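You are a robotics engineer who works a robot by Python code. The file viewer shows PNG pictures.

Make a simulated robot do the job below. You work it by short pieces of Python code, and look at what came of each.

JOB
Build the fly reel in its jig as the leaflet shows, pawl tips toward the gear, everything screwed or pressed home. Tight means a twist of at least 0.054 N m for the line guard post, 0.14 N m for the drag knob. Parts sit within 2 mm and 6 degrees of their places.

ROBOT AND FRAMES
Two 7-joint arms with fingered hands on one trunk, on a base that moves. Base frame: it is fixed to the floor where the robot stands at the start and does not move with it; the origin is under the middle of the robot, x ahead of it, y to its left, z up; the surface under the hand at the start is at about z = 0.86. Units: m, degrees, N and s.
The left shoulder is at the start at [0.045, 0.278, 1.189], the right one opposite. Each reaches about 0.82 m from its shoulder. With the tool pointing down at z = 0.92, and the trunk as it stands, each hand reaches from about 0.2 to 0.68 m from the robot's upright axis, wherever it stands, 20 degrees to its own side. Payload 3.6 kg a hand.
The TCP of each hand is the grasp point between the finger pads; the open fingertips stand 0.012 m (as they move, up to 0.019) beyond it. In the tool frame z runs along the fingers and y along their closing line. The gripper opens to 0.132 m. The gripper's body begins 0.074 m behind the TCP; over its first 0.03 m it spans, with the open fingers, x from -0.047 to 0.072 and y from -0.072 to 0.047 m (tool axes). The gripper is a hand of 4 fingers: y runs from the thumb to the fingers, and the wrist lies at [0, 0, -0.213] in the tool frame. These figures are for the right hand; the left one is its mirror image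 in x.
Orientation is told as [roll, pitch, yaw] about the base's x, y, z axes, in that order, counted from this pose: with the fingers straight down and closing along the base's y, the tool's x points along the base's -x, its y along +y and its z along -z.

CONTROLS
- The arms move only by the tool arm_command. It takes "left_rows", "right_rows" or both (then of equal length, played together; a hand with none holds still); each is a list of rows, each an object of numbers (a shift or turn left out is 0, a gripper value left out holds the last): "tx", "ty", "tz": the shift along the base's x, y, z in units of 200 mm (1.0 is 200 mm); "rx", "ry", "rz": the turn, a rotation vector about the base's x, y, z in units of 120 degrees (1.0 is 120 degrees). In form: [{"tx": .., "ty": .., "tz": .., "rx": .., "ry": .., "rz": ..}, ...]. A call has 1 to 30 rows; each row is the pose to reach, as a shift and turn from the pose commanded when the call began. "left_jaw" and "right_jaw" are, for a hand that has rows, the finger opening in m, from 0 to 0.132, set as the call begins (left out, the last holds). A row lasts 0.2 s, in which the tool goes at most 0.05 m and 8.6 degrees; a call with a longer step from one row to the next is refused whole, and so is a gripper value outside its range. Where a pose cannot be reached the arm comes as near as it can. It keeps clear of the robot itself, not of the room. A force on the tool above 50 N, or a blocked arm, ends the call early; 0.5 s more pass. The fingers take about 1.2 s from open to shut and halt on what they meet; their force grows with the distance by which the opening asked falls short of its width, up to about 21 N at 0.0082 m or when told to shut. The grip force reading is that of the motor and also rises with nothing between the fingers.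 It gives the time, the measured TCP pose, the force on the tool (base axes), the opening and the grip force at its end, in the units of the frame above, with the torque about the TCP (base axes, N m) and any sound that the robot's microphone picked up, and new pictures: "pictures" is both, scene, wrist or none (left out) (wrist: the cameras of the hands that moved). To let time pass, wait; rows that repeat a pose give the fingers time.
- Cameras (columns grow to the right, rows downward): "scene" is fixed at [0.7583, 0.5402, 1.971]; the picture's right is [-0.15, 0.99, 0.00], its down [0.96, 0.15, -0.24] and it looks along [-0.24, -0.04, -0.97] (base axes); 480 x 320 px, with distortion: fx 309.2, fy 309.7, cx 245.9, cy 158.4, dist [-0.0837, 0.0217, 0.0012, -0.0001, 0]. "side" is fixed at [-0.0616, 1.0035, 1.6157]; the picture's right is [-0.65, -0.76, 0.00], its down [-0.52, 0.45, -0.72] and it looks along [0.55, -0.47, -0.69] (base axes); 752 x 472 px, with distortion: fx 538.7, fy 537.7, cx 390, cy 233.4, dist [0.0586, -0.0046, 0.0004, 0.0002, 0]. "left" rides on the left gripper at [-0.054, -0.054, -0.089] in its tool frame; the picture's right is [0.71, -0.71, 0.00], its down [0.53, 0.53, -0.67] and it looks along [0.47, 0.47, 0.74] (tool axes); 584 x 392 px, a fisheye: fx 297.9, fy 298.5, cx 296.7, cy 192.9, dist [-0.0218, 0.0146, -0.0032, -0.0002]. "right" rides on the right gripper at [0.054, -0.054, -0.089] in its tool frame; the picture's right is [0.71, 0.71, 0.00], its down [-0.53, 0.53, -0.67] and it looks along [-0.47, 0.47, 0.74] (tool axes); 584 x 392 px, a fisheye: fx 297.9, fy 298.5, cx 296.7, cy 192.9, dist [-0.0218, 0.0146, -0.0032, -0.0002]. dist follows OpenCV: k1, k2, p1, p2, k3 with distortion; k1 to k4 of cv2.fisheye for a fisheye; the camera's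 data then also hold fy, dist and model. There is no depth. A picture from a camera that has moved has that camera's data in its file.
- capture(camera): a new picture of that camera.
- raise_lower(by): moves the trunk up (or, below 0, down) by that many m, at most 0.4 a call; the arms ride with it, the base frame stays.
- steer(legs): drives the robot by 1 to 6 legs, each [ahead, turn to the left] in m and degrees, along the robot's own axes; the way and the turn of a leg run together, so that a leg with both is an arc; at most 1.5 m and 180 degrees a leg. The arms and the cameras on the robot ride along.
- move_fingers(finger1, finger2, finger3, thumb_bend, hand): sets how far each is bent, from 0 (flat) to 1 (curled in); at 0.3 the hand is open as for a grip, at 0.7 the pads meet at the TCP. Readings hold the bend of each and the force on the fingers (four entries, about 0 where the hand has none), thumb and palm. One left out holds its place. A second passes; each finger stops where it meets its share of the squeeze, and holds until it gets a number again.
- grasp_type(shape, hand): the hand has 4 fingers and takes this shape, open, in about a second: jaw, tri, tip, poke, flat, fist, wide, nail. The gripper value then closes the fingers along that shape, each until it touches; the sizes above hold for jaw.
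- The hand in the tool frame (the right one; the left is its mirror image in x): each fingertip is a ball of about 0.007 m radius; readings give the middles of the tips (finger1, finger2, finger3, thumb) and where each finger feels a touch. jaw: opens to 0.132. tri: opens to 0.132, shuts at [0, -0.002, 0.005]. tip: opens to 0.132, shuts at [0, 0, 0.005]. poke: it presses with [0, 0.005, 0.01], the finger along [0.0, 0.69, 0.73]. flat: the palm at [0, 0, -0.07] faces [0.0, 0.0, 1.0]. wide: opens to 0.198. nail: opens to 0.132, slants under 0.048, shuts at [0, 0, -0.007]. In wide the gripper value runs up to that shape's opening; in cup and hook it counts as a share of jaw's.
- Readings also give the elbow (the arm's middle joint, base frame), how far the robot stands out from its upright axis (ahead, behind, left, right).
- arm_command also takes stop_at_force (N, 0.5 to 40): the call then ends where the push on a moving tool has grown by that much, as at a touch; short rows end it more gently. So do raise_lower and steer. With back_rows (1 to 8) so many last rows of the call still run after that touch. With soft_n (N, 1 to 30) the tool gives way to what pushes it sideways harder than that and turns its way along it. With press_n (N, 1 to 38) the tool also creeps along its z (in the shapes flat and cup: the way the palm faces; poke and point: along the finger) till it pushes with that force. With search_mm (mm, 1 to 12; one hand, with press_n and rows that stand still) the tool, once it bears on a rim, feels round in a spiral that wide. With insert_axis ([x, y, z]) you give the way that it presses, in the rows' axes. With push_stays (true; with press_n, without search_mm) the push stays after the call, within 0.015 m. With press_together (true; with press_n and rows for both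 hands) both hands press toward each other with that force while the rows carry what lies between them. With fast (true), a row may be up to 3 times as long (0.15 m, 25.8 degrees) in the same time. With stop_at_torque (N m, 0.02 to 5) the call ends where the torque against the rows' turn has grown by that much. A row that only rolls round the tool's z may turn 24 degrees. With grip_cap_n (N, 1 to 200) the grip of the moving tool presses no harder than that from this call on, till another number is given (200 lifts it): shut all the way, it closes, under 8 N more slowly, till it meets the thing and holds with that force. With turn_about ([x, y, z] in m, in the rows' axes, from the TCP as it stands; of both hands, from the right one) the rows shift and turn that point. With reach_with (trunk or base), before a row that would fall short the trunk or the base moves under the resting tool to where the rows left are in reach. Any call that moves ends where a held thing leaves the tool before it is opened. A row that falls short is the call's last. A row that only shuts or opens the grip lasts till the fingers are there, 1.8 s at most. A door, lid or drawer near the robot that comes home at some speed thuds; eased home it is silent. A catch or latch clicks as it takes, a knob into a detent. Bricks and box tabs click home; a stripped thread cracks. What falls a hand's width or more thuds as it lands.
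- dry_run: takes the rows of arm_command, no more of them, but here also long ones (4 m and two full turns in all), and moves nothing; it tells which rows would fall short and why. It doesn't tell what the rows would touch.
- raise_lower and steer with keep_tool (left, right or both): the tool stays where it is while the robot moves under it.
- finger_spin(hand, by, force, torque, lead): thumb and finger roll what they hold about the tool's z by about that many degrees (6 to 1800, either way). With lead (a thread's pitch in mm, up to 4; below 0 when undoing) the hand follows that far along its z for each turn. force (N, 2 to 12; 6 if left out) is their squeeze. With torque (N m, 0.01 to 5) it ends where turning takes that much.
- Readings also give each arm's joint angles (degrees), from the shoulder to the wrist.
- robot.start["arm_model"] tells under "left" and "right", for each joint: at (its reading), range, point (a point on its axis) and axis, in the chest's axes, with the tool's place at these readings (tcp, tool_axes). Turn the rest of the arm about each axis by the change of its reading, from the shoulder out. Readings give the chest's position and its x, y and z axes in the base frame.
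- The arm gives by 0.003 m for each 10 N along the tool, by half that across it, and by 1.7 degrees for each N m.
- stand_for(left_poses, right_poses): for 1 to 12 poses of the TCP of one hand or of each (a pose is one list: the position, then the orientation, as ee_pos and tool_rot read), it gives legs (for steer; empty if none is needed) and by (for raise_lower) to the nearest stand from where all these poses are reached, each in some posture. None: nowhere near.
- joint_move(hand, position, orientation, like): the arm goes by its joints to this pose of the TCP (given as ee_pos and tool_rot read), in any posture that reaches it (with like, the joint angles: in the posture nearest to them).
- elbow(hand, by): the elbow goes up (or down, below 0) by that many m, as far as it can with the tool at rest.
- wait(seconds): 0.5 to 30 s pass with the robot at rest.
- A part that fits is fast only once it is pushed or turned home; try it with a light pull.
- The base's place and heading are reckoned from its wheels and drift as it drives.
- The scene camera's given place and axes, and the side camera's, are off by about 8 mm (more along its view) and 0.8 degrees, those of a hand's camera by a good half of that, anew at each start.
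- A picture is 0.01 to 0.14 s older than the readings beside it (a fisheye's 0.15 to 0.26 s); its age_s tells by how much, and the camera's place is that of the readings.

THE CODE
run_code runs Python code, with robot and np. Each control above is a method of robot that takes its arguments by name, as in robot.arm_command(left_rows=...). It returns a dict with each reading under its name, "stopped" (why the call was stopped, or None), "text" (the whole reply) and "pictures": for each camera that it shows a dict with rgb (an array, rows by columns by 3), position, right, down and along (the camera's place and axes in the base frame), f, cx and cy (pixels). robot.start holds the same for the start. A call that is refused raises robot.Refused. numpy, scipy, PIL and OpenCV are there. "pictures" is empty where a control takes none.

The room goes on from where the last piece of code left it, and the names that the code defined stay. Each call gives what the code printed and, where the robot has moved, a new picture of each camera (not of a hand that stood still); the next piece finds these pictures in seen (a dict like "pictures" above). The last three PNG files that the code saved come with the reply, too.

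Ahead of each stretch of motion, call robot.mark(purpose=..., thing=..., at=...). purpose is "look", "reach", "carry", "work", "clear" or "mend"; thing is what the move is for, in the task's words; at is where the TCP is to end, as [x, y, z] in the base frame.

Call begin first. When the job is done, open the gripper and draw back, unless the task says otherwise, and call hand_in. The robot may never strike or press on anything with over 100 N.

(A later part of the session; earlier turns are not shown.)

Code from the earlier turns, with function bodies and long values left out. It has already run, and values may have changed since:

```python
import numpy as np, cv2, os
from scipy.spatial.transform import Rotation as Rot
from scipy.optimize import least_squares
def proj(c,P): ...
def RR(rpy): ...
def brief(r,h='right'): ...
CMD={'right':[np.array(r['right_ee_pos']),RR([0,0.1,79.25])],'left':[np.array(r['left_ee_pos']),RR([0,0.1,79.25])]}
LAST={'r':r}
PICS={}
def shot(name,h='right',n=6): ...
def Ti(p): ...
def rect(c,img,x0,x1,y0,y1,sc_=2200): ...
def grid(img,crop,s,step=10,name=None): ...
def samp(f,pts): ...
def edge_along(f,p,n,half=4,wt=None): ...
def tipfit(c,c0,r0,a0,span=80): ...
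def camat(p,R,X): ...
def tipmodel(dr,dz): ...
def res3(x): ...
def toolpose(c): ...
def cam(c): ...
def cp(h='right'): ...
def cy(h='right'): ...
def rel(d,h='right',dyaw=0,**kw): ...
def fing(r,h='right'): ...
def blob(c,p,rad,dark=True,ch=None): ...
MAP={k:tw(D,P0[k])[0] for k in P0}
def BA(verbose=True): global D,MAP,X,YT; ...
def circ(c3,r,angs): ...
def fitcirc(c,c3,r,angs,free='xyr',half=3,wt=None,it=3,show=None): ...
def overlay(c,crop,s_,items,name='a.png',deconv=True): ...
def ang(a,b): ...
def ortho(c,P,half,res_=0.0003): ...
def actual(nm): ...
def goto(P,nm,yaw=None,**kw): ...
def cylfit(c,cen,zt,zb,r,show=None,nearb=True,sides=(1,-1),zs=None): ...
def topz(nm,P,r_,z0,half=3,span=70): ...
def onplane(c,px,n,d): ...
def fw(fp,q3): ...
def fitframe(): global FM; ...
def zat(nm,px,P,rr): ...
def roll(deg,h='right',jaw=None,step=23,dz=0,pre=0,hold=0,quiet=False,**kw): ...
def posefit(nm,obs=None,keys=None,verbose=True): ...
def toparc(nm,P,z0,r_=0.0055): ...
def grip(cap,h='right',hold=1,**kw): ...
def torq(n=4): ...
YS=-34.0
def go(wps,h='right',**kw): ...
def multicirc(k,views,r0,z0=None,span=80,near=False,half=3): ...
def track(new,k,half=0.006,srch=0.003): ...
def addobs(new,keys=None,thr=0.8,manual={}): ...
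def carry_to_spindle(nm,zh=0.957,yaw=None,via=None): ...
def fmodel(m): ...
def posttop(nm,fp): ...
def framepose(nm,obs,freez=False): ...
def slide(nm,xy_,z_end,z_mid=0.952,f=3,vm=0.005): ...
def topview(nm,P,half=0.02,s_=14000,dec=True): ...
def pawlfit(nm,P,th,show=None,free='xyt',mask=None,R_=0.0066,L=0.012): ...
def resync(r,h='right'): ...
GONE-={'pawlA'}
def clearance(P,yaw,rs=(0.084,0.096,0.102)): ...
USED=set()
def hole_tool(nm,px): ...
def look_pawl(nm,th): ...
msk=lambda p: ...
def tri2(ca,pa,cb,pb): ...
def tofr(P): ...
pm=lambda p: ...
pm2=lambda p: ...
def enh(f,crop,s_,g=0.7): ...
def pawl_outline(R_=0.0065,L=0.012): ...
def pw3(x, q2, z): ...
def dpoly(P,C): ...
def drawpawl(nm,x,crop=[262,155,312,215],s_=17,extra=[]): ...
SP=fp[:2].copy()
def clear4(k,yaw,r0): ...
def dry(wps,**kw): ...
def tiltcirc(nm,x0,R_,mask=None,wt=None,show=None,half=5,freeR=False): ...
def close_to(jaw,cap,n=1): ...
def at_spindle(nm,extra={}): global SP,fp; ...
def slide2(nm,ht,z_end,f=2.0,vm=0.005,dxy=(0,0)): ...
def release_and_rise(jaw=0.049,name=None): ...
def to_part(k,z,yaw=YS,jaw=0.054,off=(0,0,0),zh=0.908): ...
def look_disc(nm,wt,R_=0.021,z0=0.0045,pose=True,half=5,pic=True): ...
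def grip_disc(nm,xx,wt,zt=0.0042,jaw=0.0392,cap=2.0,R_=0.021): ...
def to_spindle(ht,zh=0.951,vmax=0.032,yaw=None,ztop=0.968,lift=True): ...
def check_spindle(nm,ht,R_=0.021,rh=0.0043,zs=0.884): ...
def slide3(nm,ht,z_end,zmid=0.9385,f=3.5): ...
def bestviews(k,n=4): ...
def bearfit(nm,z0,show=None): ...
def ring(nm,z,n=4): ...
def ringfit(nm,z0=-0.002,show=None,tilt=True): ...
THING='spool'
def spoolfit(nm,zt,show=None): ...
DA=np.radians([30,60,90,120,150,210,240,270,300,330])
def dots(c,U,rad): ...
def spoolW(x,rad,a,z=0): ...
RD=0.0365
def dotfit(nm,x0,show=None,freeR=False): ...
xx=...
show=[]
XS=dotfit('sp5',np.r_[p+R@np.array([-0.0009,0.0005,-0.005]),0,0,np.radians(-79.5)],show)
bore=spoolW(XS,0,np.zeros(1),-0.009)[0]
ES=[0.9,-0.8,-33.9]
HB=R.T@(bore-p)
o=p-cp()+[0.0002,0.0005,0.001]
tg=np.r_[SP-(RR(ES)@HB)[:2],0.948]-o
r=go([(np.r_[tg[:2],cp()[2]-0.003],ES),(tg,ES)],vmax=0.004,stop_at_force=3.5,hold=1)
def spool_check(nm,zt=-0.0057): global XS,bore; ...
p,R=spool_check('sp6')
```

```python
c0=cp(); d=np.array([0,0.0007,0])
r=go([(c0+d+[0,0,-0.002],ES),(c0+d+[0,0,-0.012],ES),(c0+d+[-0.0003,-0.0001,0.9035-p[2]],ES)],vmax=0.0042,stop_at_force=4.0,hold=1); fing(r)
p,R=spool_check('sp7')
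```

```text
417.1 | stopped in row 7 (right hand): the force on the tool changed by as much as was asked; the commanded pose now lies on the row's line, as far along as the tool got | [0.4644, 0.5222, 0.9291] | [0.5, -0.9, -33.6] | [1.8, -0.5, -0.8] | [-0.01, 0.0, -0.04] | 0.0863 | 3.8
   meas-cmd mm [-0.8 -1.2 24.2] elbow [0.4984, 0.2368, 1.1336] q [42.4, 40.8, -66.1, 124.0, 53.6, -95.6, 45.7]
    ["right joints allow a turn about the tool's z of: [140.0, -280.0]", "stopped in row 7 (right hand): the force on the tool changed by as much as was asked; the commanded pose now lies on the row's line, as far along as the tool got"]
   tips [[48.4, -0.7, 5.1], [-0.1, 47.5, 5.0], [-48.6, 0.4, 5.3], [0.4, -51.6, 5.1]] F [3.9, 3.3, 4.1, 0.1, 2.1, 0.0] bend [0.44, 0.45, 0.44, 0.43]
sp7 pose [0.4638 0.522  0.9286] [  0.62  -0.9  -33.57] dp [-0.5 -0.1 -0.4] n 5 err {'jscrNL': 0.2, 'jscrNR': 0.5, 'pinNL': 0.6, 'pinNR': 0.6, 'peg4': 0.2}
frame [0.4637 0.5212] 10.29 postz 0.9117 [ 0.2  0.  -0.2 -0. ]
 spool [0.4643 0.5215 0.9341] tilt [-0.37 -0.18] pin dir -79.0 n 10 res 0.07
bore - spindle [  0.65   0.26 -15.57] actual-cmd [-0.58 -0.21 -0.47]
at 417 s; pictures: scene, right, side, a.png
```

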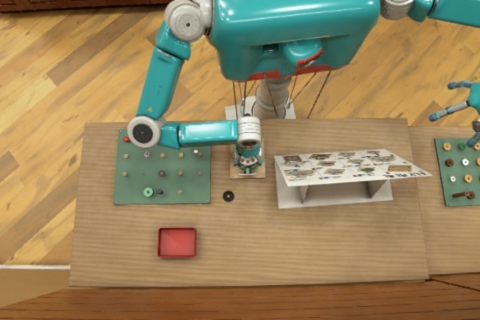

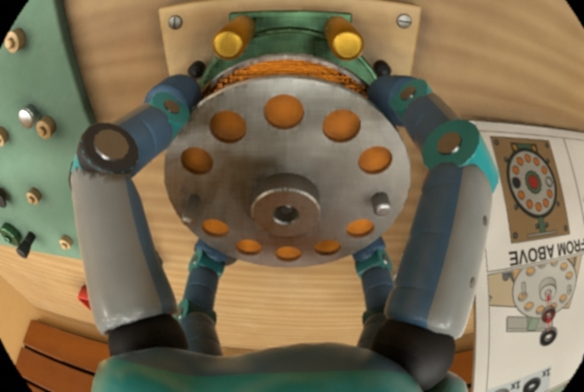

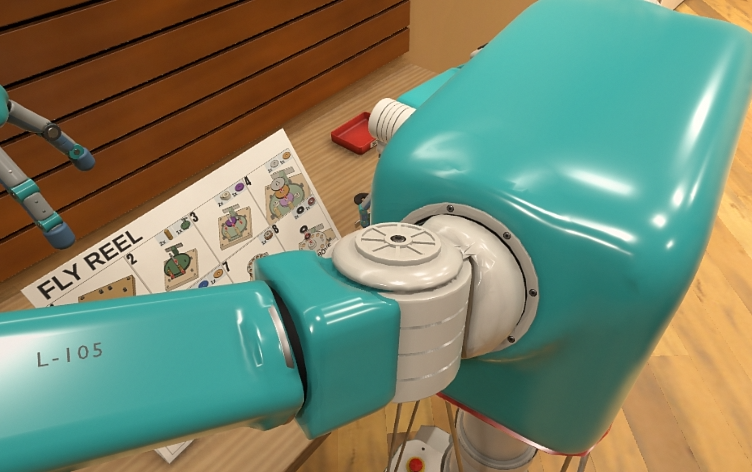

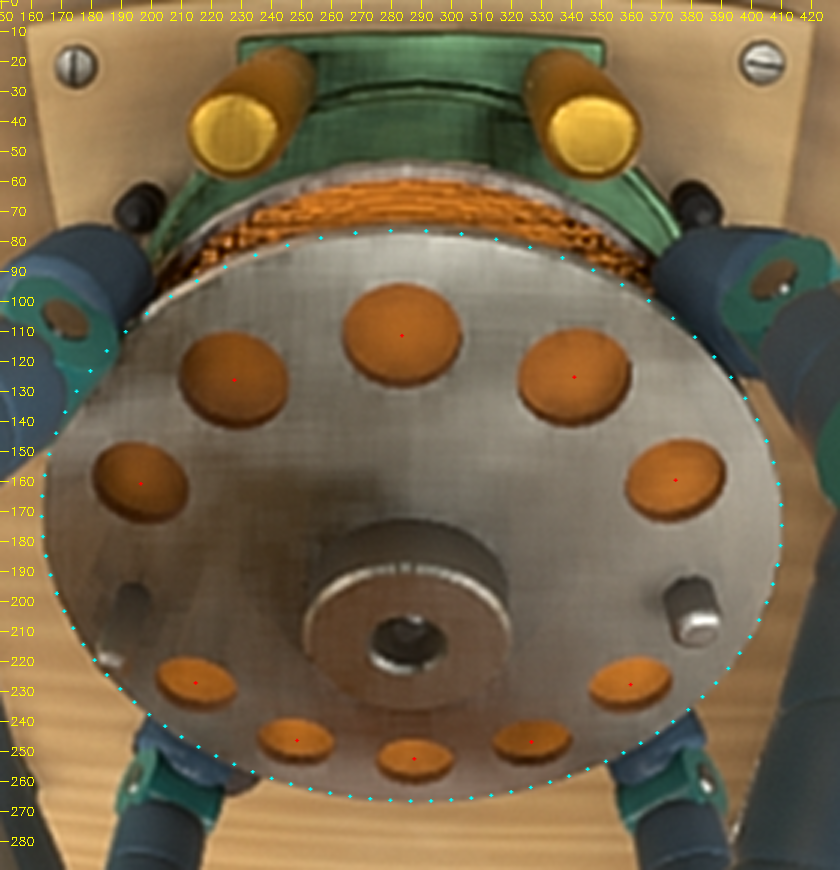

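```python
import inspect
print(cp(), cy())
print(LAST['r']['text'])
```

```text
[0.4644 0.5222 0.9291] -33.9
time: 417.1
left_ee_pos: [0.382, 1.0243, 1.3086]
left_tool_rot: [-0.1, 0.0, 18.2]
left_contact_force: [0.7, -0.2, 0.4]
left_ft_torque: [0.02, -0.01, 0.02]
left_finger_gap: 0.1321
left_finger_force: 0.0
left_shape: jaw
left_bend: [0.3, 0.3, 0.3, 0.3]
left_finger forces: [0.0, 0.0, 0.1, 0.0, 0.0, 0.1]
left_fingertips: [[-0.0733, -0.0007, 0.0046], [0.0005, 0.0725, 0.0056], [0.0723, 0.0004, 0.005], [-0.0005, -0.0729, 0.0058]]
left_joint angles: [83.4, 80.5, -46.8, 107.2, -67.8, 113.3, -37.9]
left_elbow: [0.1473, 1.1466, 1.3987]
right_ee_pos: [0.4644, 0.5222, 0.9291]
right_tool_rot: [0.5, -0.9, -33.6]
right_contact_force: [1.8, -0.5, -0.8]
right_ft_torque: [-0.01, 0.0, -0.04]
right_finger_gap: 0.0863
right_finger_force: 3.8
right_shape: jaw
right_bend: [0.44, 0.45, 0.44, 0.43]
right_finger forces: [3.9, 3.3, 4.1, 0.1, 2.1, 0.0]
right_fingertips: [[0.0484, -0.0007, 0.0051], [-0.0001, 0.0475, 0.005], [-0.0486, 0.0004, 0.0053], [0.0004, -0.0516, 0.0051]]
right_touch: [[0.045, 0.0008, 0.0051], [-0.0001, 0.0433, 0.006], [-0.0443, 0.0001, 0.0041], [-0.0006, -0.0478, -0.005]]
right_joint angles: [42.4, 40.8, -66.1, 124.0, 53.6, -95.6, 45.7]
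right_elbow: [0.4984, 0.2368, 1.1336]
right joints allow a turn about the tool's z of: [140.0, -280.0]
trunk travel left (down, up): [-0.576, 0.099]
robot x, y, heading: [0.1293, 0.5742, 18.3]
stands out: [0.463, 0.253, 0.602, 0.504]
chest position: [0.1299, 0.5758, 1.2985]
chest axes: [[0.9488, 0.3159, -0.0033], [-0.3159, 0.9488, 0.0], [0.0031, 0.001, 1.0]]
stopped in row 7 (right hand): the force on the tool changed by as much as was asked; the commanded pose now lies on the row's line, as far along as the tool got
at 417 s; pictures: none, as the robot has not moved
```

```python
p,R=spool_check('sp8'); print(p, SP, CMD['right'][0], CMD['rightyaw'])
```

```text
sp8 pose [0.4638 0.522  0.9286] [  0.62  -0.9  -33.57] dp [-0.5 -0.1 -0.4] n 5 err {'jscrNL': 0.3, 'jscrNR': 0.5, 'pinNL': 0.6, 'pinNR': 0.6, 'peg4': 0.2}
frame [0.4637 0.5212] 10.3 postz 0.9117 [ 0.2 -0.  -0.2 -0. ]
 spool [0.4643 0.5215 0.9341] tilt [-0.37 -0.18] pin dir -79.0 n 10 res 0.07
bore - spindle [  0.65   0.27 -15.58] actual-cmd [-0.57 -0.2  -0.48]
[0.4638 0.522  0.9286] [0.4637 0.5212] [0.4644 0.5222 0.9291] -33.9
at 417 s; pictures: a.png
```

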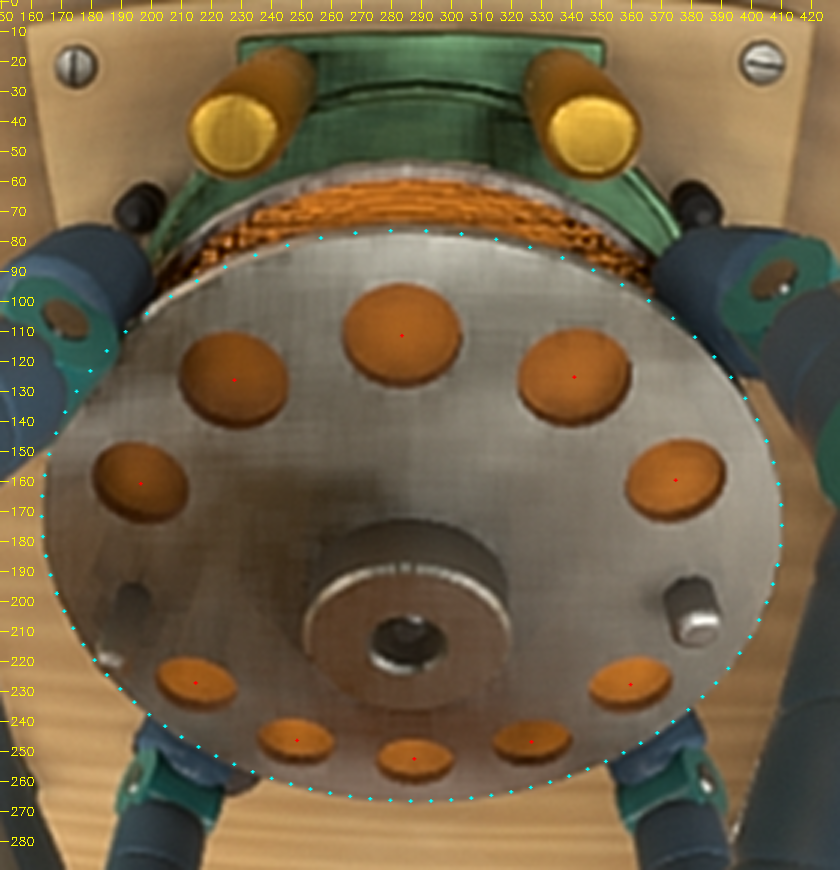

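```python
c0=cp()
robot.mark(purpose='carry',thing='spool',at=[0.4637,0.5212,0.906])
d=np.array([-0.0005,-0.0002,0])
r=go([(c0+d+[0,0,-0.002],ES),(c0+d+[0,0,-0.008],ES),(c0+d+[0,0,-0.0255],ES)],vmax=0.004,stop_at_force=5.5,hold=1); fing(r)
p,R=spool_check('sp9')
```

```text
419.4 | None | [0.4641, 0.523, 0.9046] | [0.6, -0.9, -33.6] | [1.3, -0.6, 2.9] | [0.0, 0.01, 0.02] | 0.0861 | 3.5
   meas-cmd mm [0.2 1.  1. ] elbow [0.4877, 0.2323, 1.124] q [40.7, 40.1, -67.9, 121.0, 50.6, -92.7, 44.2]
    ["right joints allow a turn about the tool's z of: [150.0, -280.0]"]
   tips [[48.4, -0.7, 5.1], [-0.1, 47.5, 5.0], [-48.6, 0.4, 5.3], [-0.3, -53.2, 5.8]] F [3.4, 2.6, 3.9, 0.1, 1.2, 0.0] bend [0.44, 0.45, 0.44, 0.43]
sp9 pose [0.464  0.5225 0.9042] [  0.64  -0.87 -33.6 ] dp [ 0.6 -0.4 -0. ] n 4 err {'jscrNL': 0.1, 'jscrNR': 0.3, 'peg4': 0.2, 'peg3': 0.5}
 spool [0.4646 0.5216 0.911 ] tilt [-0.37  0.54] pin dir -78.8 n 9 res 0.11
bore - spindle [  0.81   0.38 -38.71] actual-cmd [0.07 0.52 0.65]
at 419 s; pictures: scene, right, side, a.png
```

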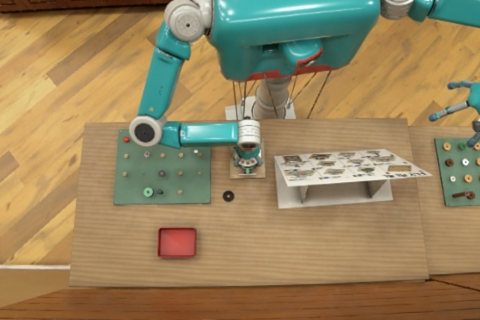

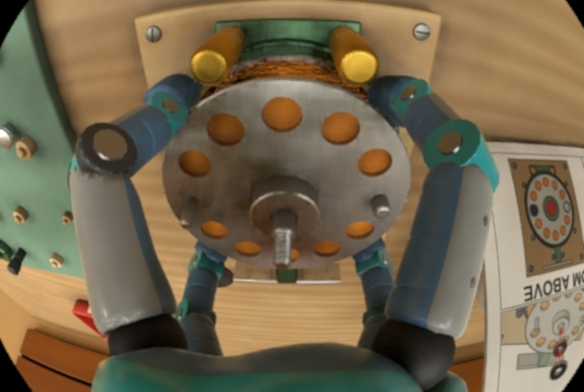

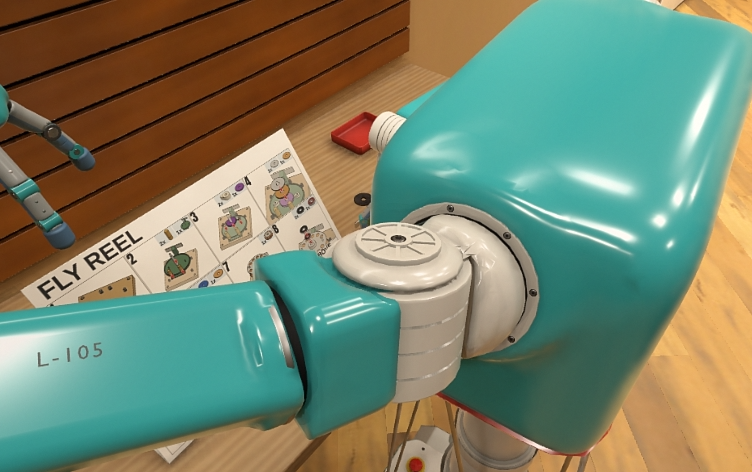

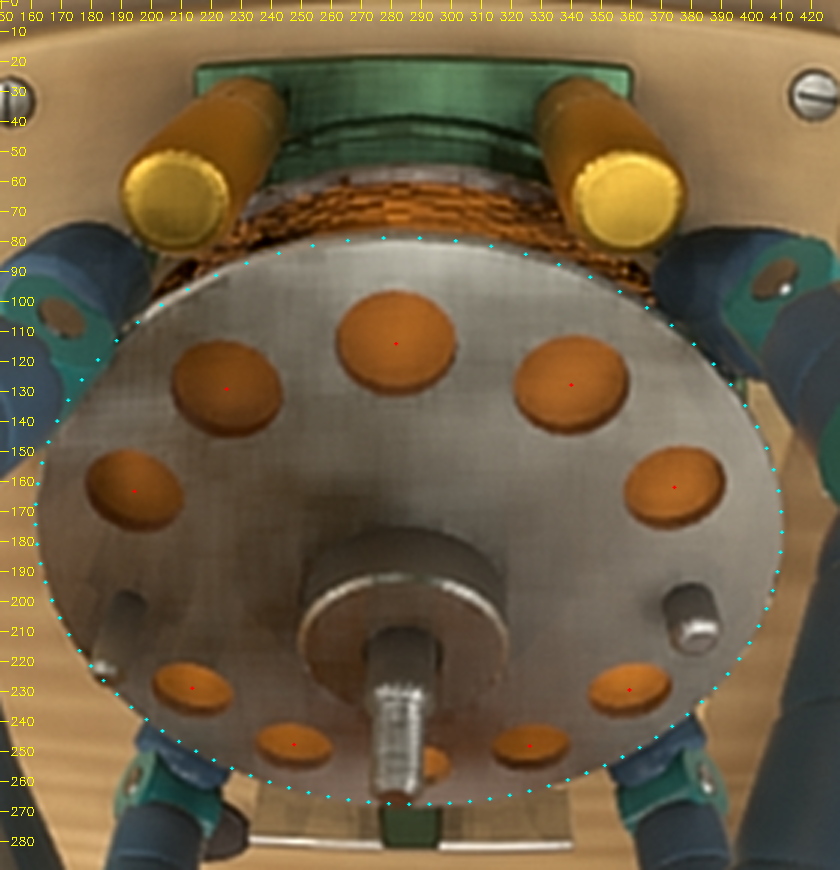

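```python
THING='spool'
p0=cp(); robot.mark(purpose='clear',thing='spool',at=[float(p0[0]),float(p0[1]),0.966])
r=robot.arm_command(right_rows=[dict(tx=0.0)],right_jaw=0.112,grip_cap_n=200); LAST['r']=r; brief(r); fing(r)
p,R=spool_check('sp10',zt=-0.0068)
print(MAP['bearB'])
```

```text
421.2 | None | [0.4644, 0.523, 0.9042] | [0.5, -0.9, -33.6] | [-0.1, 1.4, 0.1] | [-0.03, -0.03, 0.02] | 0.1099 | 0.0
   tips [[62.5, -0.3, 4.9], [-0.1, 62.3, 5.5], [-62.4, 0.1, 4.9], [-0.1, -63.0, 5.7]] F [0.0, 0.0, 0.0, 0.1, 0.1, 0.1] bend [0.36, 0.36, 0.36, 0.37]
sp10 pose [0.4642 0.5225 0.9037] [  0.57  -0.88 -33.6 ] dp [ 0.6 -0.4 -0.2] n 4 err {'jscrNL': 0.1, 'jscrNR': 0.3, 'peg4': 0.2, 'peg3': 0.4}
 spool [0.4646 0.5215 0.9106] tilt [0.07 0.48] pin dir -78.7 n 9 res 0.11
bore - spindle [  0.81   0.29 -39.09] actual-cmd [0.28 0.49 0.14]
[0.5208 0.1565 0.8749]
at 421 s; pictures: scene, right, side, a.png
```

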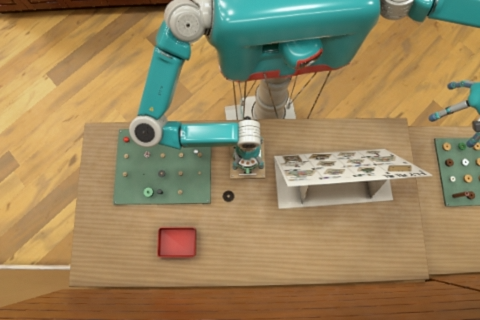

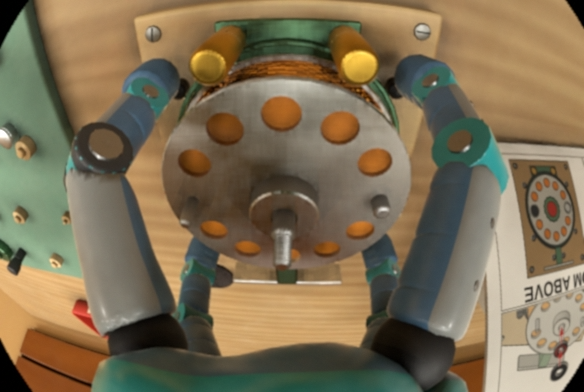

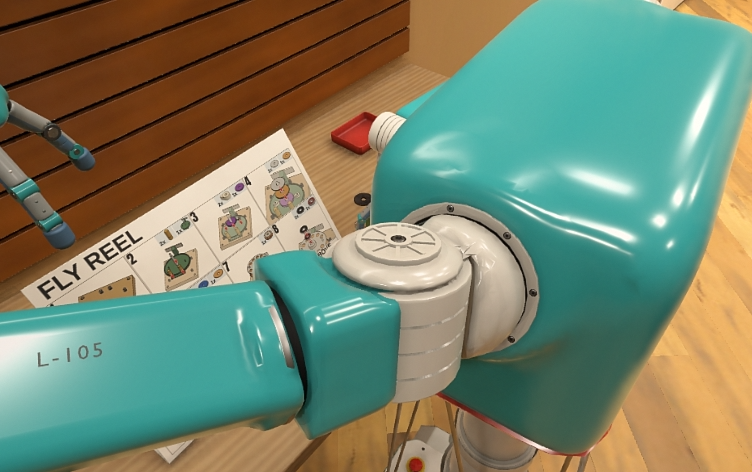

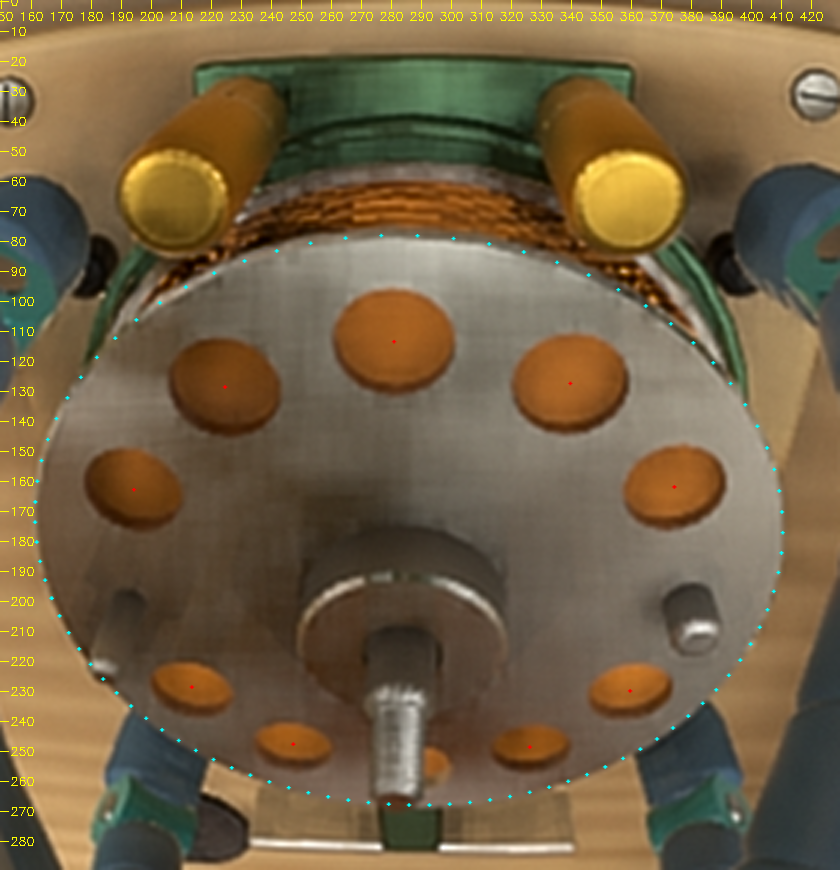

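```python
for nm in ['beA1','beA2','beA3','beA4','beA5','beA6','beA7']:
    q=PICS[nm]; print(nm,q['ee'],q['rot'],np.round(q['cmd'][0],4),np.round(q['pose'][0],4) if 'pose' in q else None,(q['tips']*1000).round(1).tolist())
for y in [-64,-54,-44,-34,-24,-14,-4]:
    print(y,clearance(MAP['bearB'],y))
# empty pegs
pegs=['gear','steelA','steelB','corkA','corkB','corkC','blue','spring','knob','handle','peg4','peg3','postA','postB','cap','weight']
for k in pegs:
    d=MAP[k][:2]-MAP['bearB'][:2]; print(k,round(np.linalg.norm(d)*1000,1),round(np.degrees(np.arctan2(d[1],d[0])),0))
from PIL import Image
Image.fromarray(np.hstack([PICS[n]['f32'].clip(0,255).astype(np.uint8) for n in ['beA1','beA3']])).save('a.png')
Image.fromarray(np.hstack([PICS[n]['f32'].clip(0,255).astype(np.uint8) for n in ['beA4','beA6']])).save('b.png')
```

```text
beA1 [0.446  0.1692 0.8744] [  0.   -0.1 -33.8] [0.4467 0.1701 0.8745] [0.4446 0.1687 0.8755] [[93.4, -0.5, -5.6], [0.4, 20.2, -7.3], [-96.4, -0.5, -9.5], [-0.1, -21.9, -7.4]]
beA2 [0.4486 0.1711 0.8691] [  0.   -0.2 -33.8] [0.4484 0.1719 0.8713] None [[93.4, -0.5, -5.6], [0.4, 20.2, -7.3], [-96.4, -0.5, -9.5], [-0.4, -20.6, -7.0]]
beA3 [0.4475 0.1704 0.8693] [  0.   -0.2 -33.8] [0.4475 0.1704 0.8693] None [[90.0, 0.0, -4.4], [-0.2, 13.8, -8.8], [-92.7, 0.0, -5.3], [0.2, -15.0, -8.6]]
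beA4 [0.4467 0.1706 0.8895] [  0.   -0.1 -33.8] [0.4475 0.1704 0.8913] None [[82.7, 0.2, 1.2], [-0.2, 13.8, -8.8], [-88.3, -0.7, -2.2], [0.3, -14.3, -6.8]]
beA5 [0.4638 0.521  0.9498] [  0.   -0.1 -33.8] [0.4641 0.5224 0.949 ] [0.4634 0.5214 0.9501] [[82.7, 0.2, 1.2], [-0.1, 13.7, -6.5], [-88.3, -0.7, -2.2], [0.1, -14.0, -8.4]]
beA6 [0.4639 0.5226 0.9146] [  0.   -0.1 -33.8] [0.4639 0.5226 0.9146] [0.4634 0.5218 0.9133] [[82.7, 0.2, 1.2], [0.5, 13.0, -6.8], [-88.3, -0.7, -2.2], [0.1, -14.0, -6.9]]
beA7 [0.4645 0.5207 0.9021] [  0.   -0.1 -33.8] [0.4642 0.5222 0.9029] [0.4636 0.5215 0.9018] [[92.2, -0.4, -5.6], [-0.1, 19.0, -6.7], [-90.7, 0.2, -4.5], [0.3, -19.8, -7.0]]
-64 [('cap', np.float64(63.0)), ('weight', np.float64(69.1)), ('spring', np.float64(38.5)), ('cap', np.float64(56.6))]
-54 [('cap', np.float64(77.0)), ('weight', np.float64(80.1)), ('spring', np.float64(34.9)), ('cap', np.float64(51.1))]
-44 [('cap', np.float64(90.3)), ('weight', np.float64(94.7)), ('spring', np.float64(33.0)), ('cap', np.float64(46.8))]
-34 [('knob', np.float64(84.5)), ('weight', np.float64(111.4)), ('spring', np.float64(33.3)), ('cap', np.float64(44.0))]
-24 [('knob', np.float64(67.3)), ('cap', np.float64(112.5)), ('spring', np.float64(35.6)), ('cap', np.float64(43.2))]
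-14 [('knob', np.float64(49.7)), ('cap', np.float64(100.6)), ('spring', np.float64(39.7)), ('cap', np.float64(44.4))]
-4 [('knob', np.float64(33.3)), ('cap', np.float64(87.9)), ('spring', np.float64(45.0)), ('cap', np.float64(47.4))]
gear 126.9 99.0
steelA 204.8 119.0
steelB 146.3 71.0
corkA 141.8 127.0
corkB 59.0 96.0
corkC 106.2 -36.0
blue 77.6 -75.0
spring 93.6 50.0
knob 140.1 16.0
handle 153.3 33.0
peg4 190.2 53.0
peg3 207.7 80.0
postA 62.7 -161.0
postB 73.9 4.0
cap 101.4 -115.0
weight 181.0 103.0
at 421 s; pictures: a.png, b.png
```

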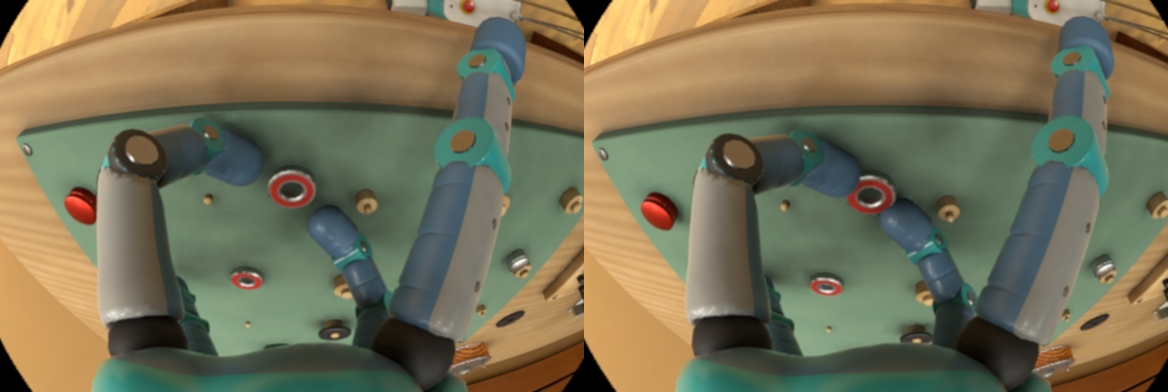

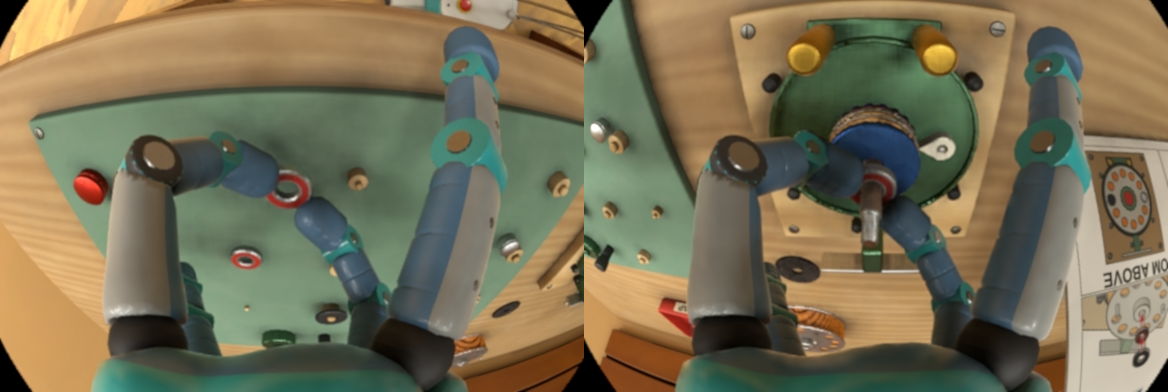

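```python
THING='bearing'; YB=-18.0
P=np.r_[MAP['bearB'][:2]+[0.0012,0.001],0.8745]
robot.mark(purpose='reach',thing='bearing',at=[float(v) for v in P])
p0=cp(); u=(P-p0)*[1,1,0]; L=np.linalg.norm(u); u/=L
go([(np.r_[p0[:2],0.93],ES),(np.r_[p0[:2],0.952],YS),(np.r_[(p0+u*0.05)[:2],0.964],YS+3),(np.r_[(p0+u*L*0.5)[:2],0.955],-25),(np.r_[(P-u*0.04)[:2],0.93],YB-1),(np.r_[P[:2],0.92],YB)],quiet=True)
r=robot.grasp_type(shape='nail',hand='right'); LAST['r']=r
r=go([(np.r_[P[:2],0.90],YB),(np.r_[P[:2],0.888],YB),(P,YB)],jaw=0.029,vmax=0.008,hold=2); fing(r)
q=shot('beB1',n=6); posefit('beB1')
show=[]; x=ringfit('beB1',z0=0.0,show=show,tilt=False); overlay(cam('beB1'),np.array([220,120,360,250]),7,show)
```

```text
427.2 | None | [0.5224, 0.1582, 0.8736] | [0.0, 0.2, -17.9] | [0.0, 0.2, 0.4] | [0.01, 0.0, 0.01] | 0.0301 | 0.0
   meas-cmd mm [ 0.4  0.7 -0.9] elbow [0.3709, 0.0302, 1.3014] q [12.2, 93.8, -59.7, 111.6, 72.9, -44.3, -23.9]
    ["right joints allow a turn about the tool's z of: [200.0, -150.0]"]
   tips [[95.6, 0.4, -9.3], [-0.1, 21.5, -7.0], [-91.8, 0.1, -5.5], [-0.2, -21.8, -7.3]] F [0.0, 0.0, 0.0, 0.0, 0.0, 0.1] bend [0.05, 0.66, 0.09, 0.55]
beB1 pose [0.5224 0.1573 0.874 ] [ -0.03   0.22 -17.69] dp [ 0.2 -0.7 -0. ] n 4 err {'spring': 1.3, 'bearB': 0.4, 'pinFR': 0.0, 'pinS1': 0.3}
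 ring [ 0.75 -0.87 -1.16] tilt [-0.1 -0.2] res 0.09
at 427 s; pictures: scene, right, side, a.png
```

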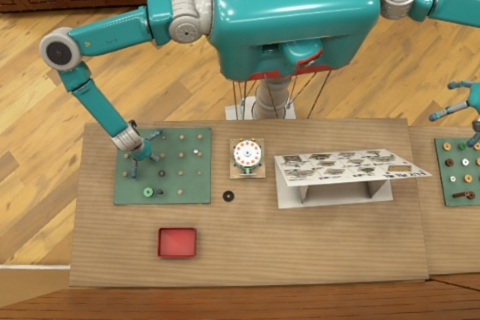

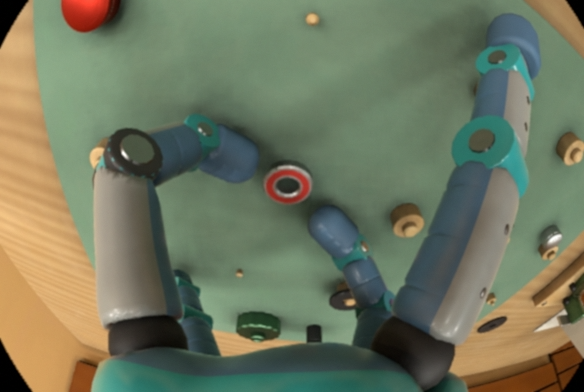

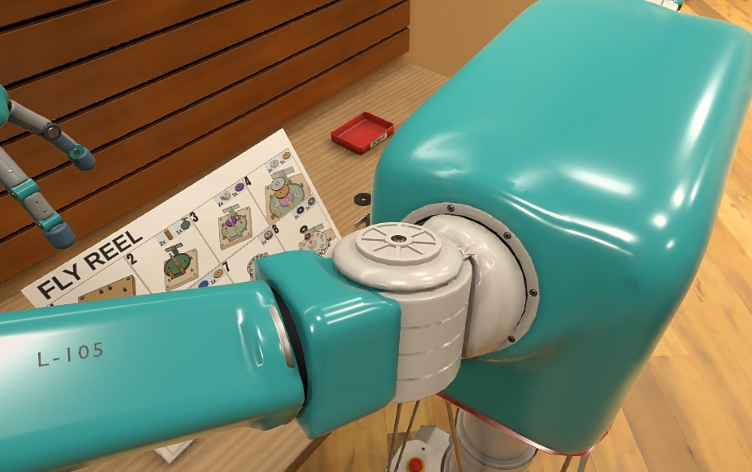

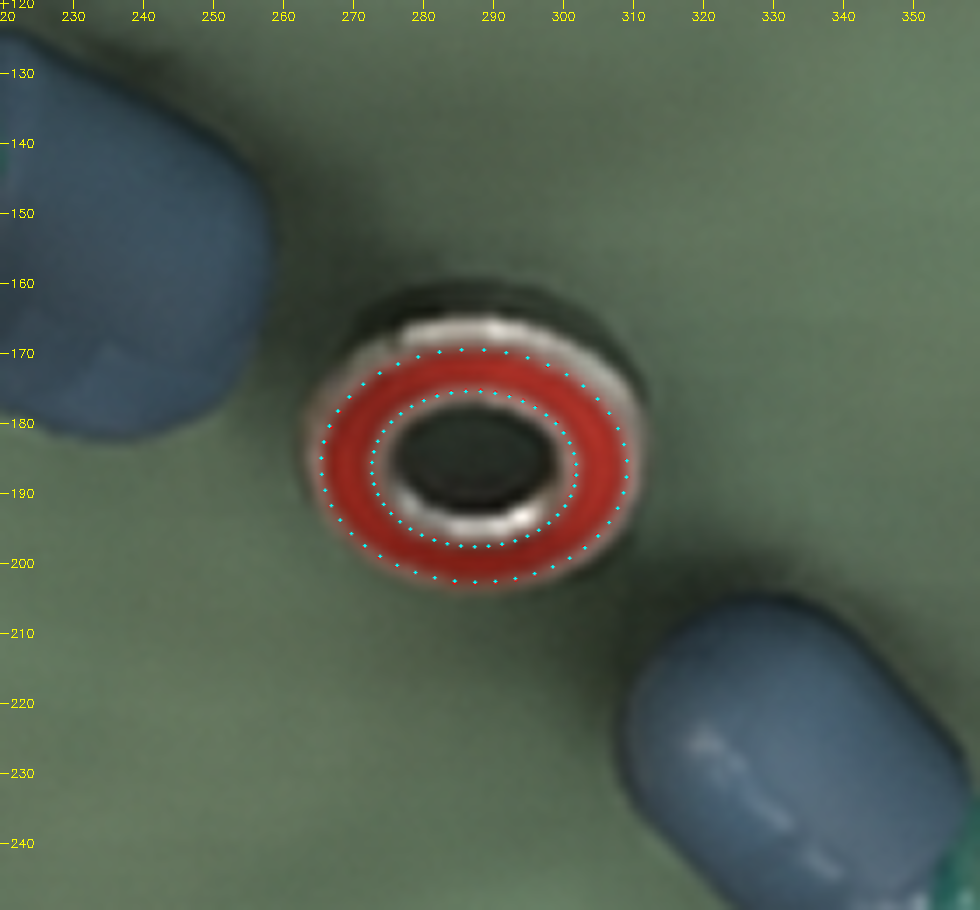

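```python
d=RR([0,0,cy()])@np.r_[x[:2],0]
r=go([(cp()+d+[0,0,-0.003],cy())],vmax=0.003,hold=1)
r=robot.arm_command(right_rows=[dict(tx=0.0)]*3,press_n=3); LAST['r']=r; resync(r); brief(r); fing(r)
q=shot('beB2',n=6); show=[]; x=ringfit('beB2',z0=-0.005,show=show,tilt=False); overlay(cam('beB2'),np.array([220,120,360,250]),7,show); print(cp())
```

```text
428.2 | None | [0.5209, 0.1564, 0.8714] | [-0.2, 0.2, -17.8] | [0.0, 0.1, 0.6] | [-0.02, 0.02, -0.02] | 0.0291 | 0.0
   meas-cmd mm [-0.1 -0.5 -0.1] elbow [0.3708, 0.0306, 1.301] q [11.9, 93.5, -59.9, 111.3, 72.5, -44.0, -23.9]
    ["right joints allow a turn about the tool's z of: [200.0, -150.0]"]
429.1 | None | [0.5206, 0.1563, 0.8702] | [-0.1, 0.1, -17.7] | [1.2, -0.3, 2.8] | [-0.02, 0.01, 0.02] | 0.0294 | 0.1
   tips [[95.6, 0.4, -9.3], [-0.1, 21.5, -7.0], [-96.3, 0.1, -9.3], [-0.5, -20.7, -7.6]] F [0.0, 1.2, 0.1, 0.0, 0.9, 0.1] bend [0.05, 0.67, 0.05, 0.55]
 ring [ 0.22 -0.31 -5.44] tilt [-0.  -0.1] res 0.07
[0.5206 0.1563 0.8702]
at 429 s; pictures: scene, right, side, a.png
```

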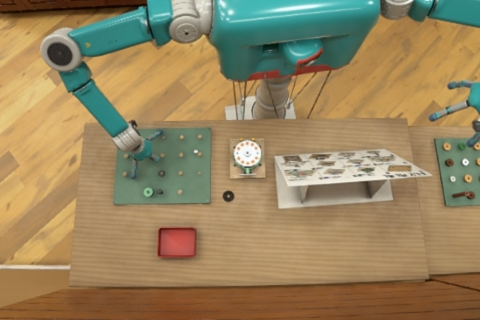

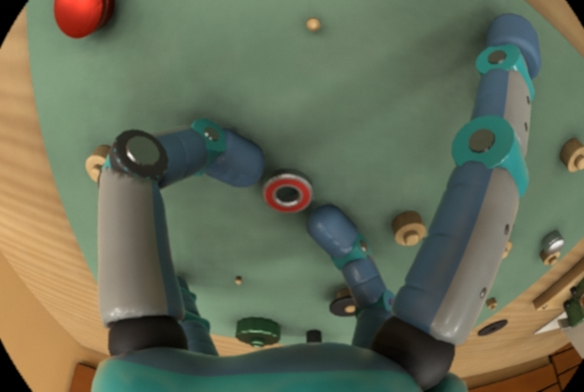

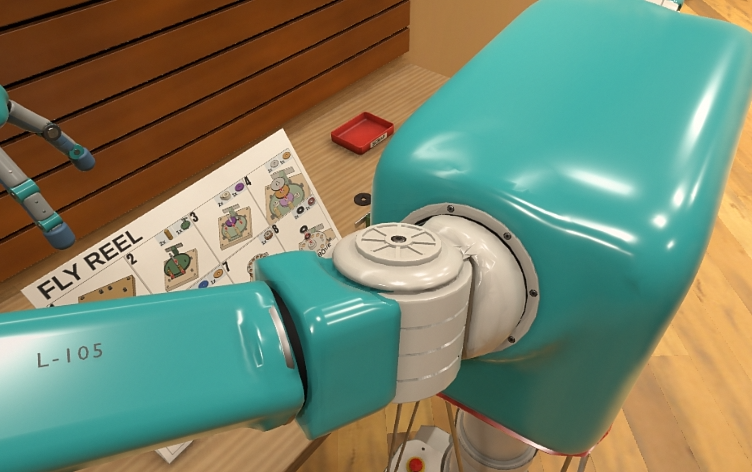

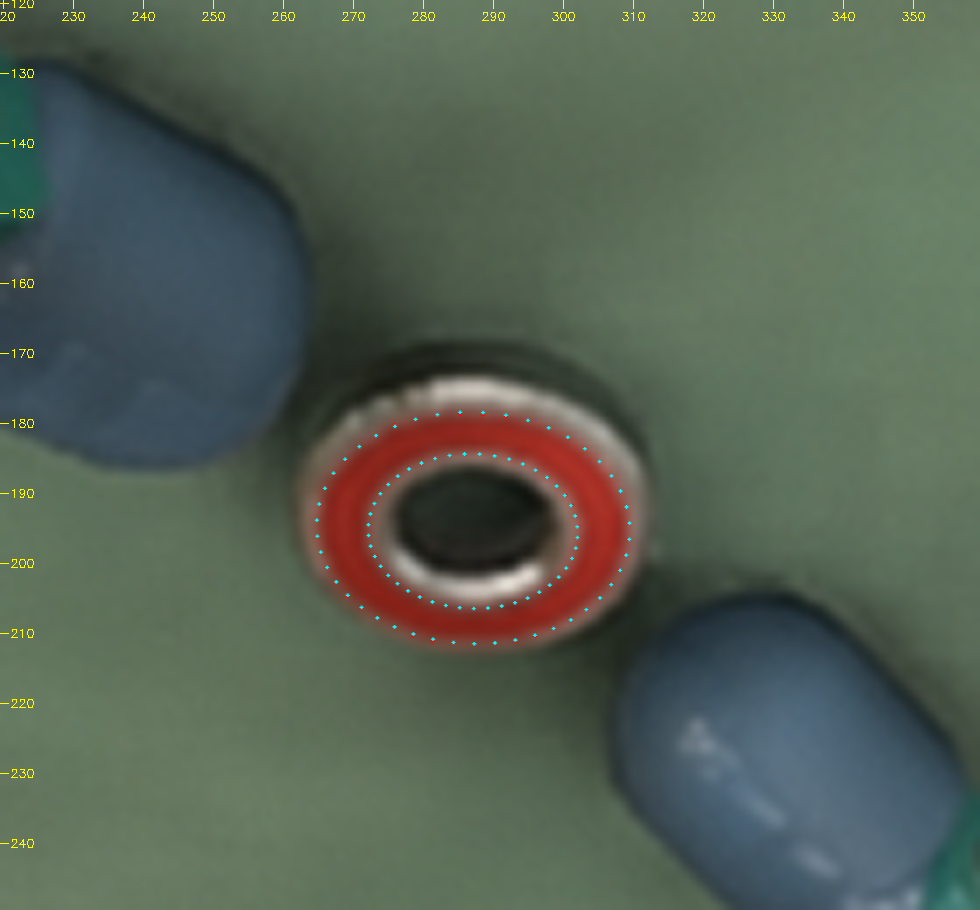

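```python
r=robot.arm_command(right_rows=[dict(tx=0.0)]*2,press_n=3,right_jaw=0.0,grip_cap_n=4.5); LAST['r']=r; resync(r); brief(r); fing(r)
q=shot('beB3',n=4); x=ringfit('beB3',z0=-0.005)
if abs(x[0])<0.0012 and r['right_finger forces'][1]>1.5:
    robot.mark(purpose='carry',thing='bearing',at=[float(SP[0]),float(SP[1]),0.921])
    r=go([(cp()+[0,0,0.02],cy())],vmax=0.006,hold=1); fing(r)
q=shot('beB4',n=6); show=[]; x=ringfit('beB4',z0=-0.002,show=show); overlay(cam('beB4'),np.array([220,120,360,250]),7,show); print(cp())
```

```text
430.0 | None | [0.5204, 0.1564, 0.8705] | [-0.1, 0.2, -17.7] | [0.2, 1.0, 2.7] | [0.04, -0.01, -0.03] | 0.0166 | 4.7
   tips [[95.6, 0.4, -9.3], [-0.5, 14.6, -6.6], [-96.3, 0.1, -9.3], [0.3, -15.1, -6.7]] F [0.0, 3.1, 0.0, 0.0, 2.1, 0.0] bend [0.05, 0.71, 0.05, 0.59]
 ring [-0.27  0.36 -5.69] tilt [ 0.  -0.6] res 0.09
431.5 | None | [0.5206, 0.1566, 0.8894] | [0.1, -0.1, -17.9] | [0.2, -0.1, -0.2] | [-0.01, -0.01, 0.02] | 0.0159 | 4.4
   meas-cmd mm [ 0.2  0.2 -1.1] elbow [0.3687, 0.0293, 1.317] q [11.8, 96.5, -59.1, 113.8, 73.8, -43.7, -23.7]
    ["right joints allow a turn about the tool's z of: [200.0, -150.0]"]
   tips [[82.7, -0.4, 0.3], [-0.3, 13.6, -6.9], [-87.5, 0.0, -1.7], [0.0, -14.5, -6.6]] F [0.0, 3.0, 0.0, 0.0, 3.0, 0.1] bend [0.2, 0.72, 0.14, 0.59]
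 ring [-0.5  -0.12 -2.93] tilt [-0.3 -0.8] res 0.07
[0.5204 0.1564 0.8905]
at 432 s; pictures: scene, right, side, a.png
```

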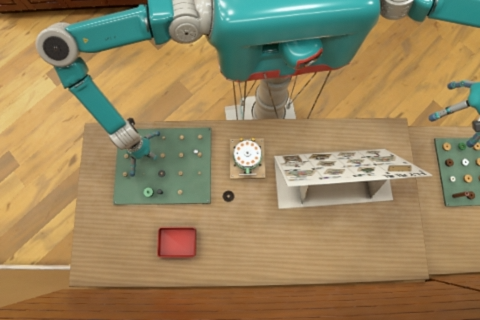

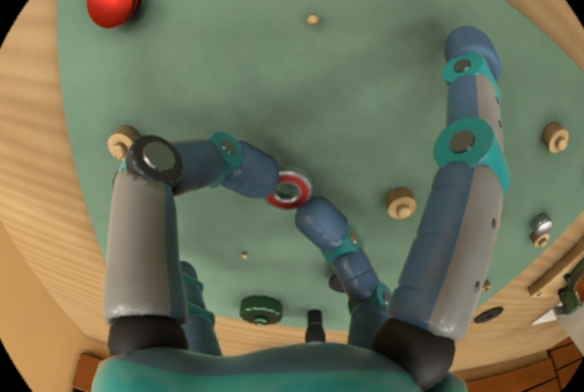

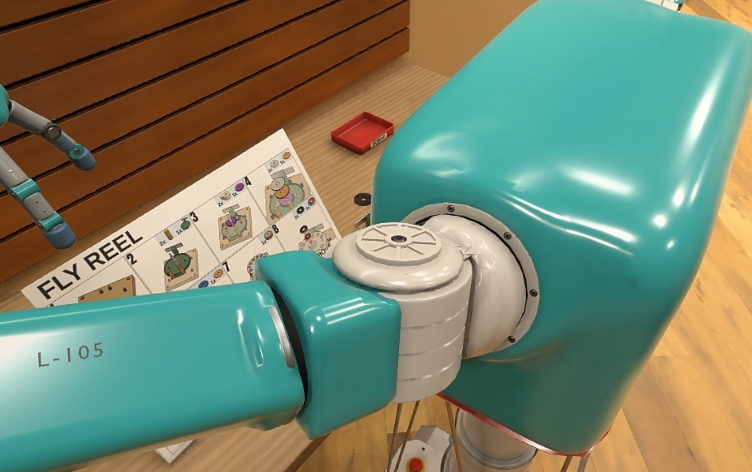

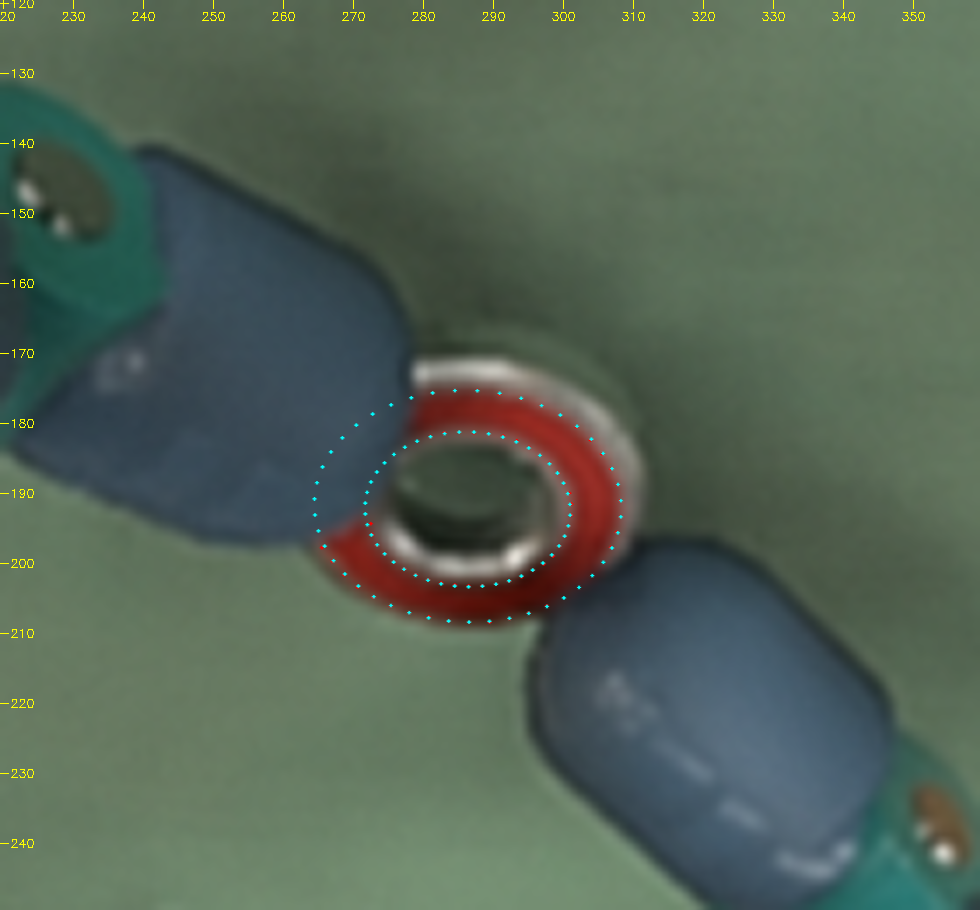

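```python
GONE.add('bearB'); USED.add('bearB')
ht=x[:3].copy()
r=to_spindle(ht,zh=0.949,vmax=0.028,lift=False); fing(r)
p,R=at_spindle('beB5'); show=[]; x=ringfit('beB5',z0=-0.002,show=show); ht=x[:3].copy()
print('hole - spindle',np.round((p+R@ht-np.r_[SP,0.9407])*1000,2),'actual-cmd',np.round((p-cp())*1000,2))
c=cam('beB5'); show.append((proj(c,circ(np.r_[SP,0.9407],0.0025,np.arange(0,360,20))),proj(c,circ(np.r_[SP,0.929],0.0035,np.arange(0,360,20)))))
overlay(c,np.array([220,110,360,240]),7,show)
```

```text
435.4 | None | [0.4639, 0.5232, 0.9458] | [-0.3, -0.1, -34.2] | [0.0, 0.1, -0.5] | [0.03, -0.01, 0.0] | 0.0158 | 5.0
   meas-cmd mm [ 0.5  1.3 -3.2] elbow [0.4977, 0.2378, 1.1328] q [42.3, 40.4, -62.5, 125.0, 56.4, -98.8, 45.8]
    ["right joints allow a turn about the tool's z of: [140.0, -270.0]"]
   tips [[80.9, 0.0, 1.3], [-0.3, 13.6, -6.9], [-87.5, 0.0, -1.7], [0.0, -14.5, -6.6]] F [0.0, 2.8, 0.0, 0.0, 2.8, 0.1] bend [0.22, 0.72, 0.14, 0.59]
beB5 pose [0.4633 0.5224 0.9456] [ -0.15  -0.06 -34.22] dp [-0.1 -0.4 -0.9] n 8 err {'jscrNL': 0.1, 'jscrNR': 0.3, 'pinNL': 0.1, 'pinNR': 0.4, 'jscrFL': 0.2, 'jscrFR': 0.1, 'peg4': 0.3, 'peg3': 0.8}
frame [0.4638 0.5212] 10.25 postz 0.9117 [ 0.2  0.  -0.2 -0. ]
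 ring [-0.89  0.4  -1.95] tilt [-1.5 -0.5] res 0.21
hole - spindle [0.45 1.1  6.87] actual-cmd [-0.03  0.56 -3.38]
at 435 s; pictures: scene, right, side, a.png
```

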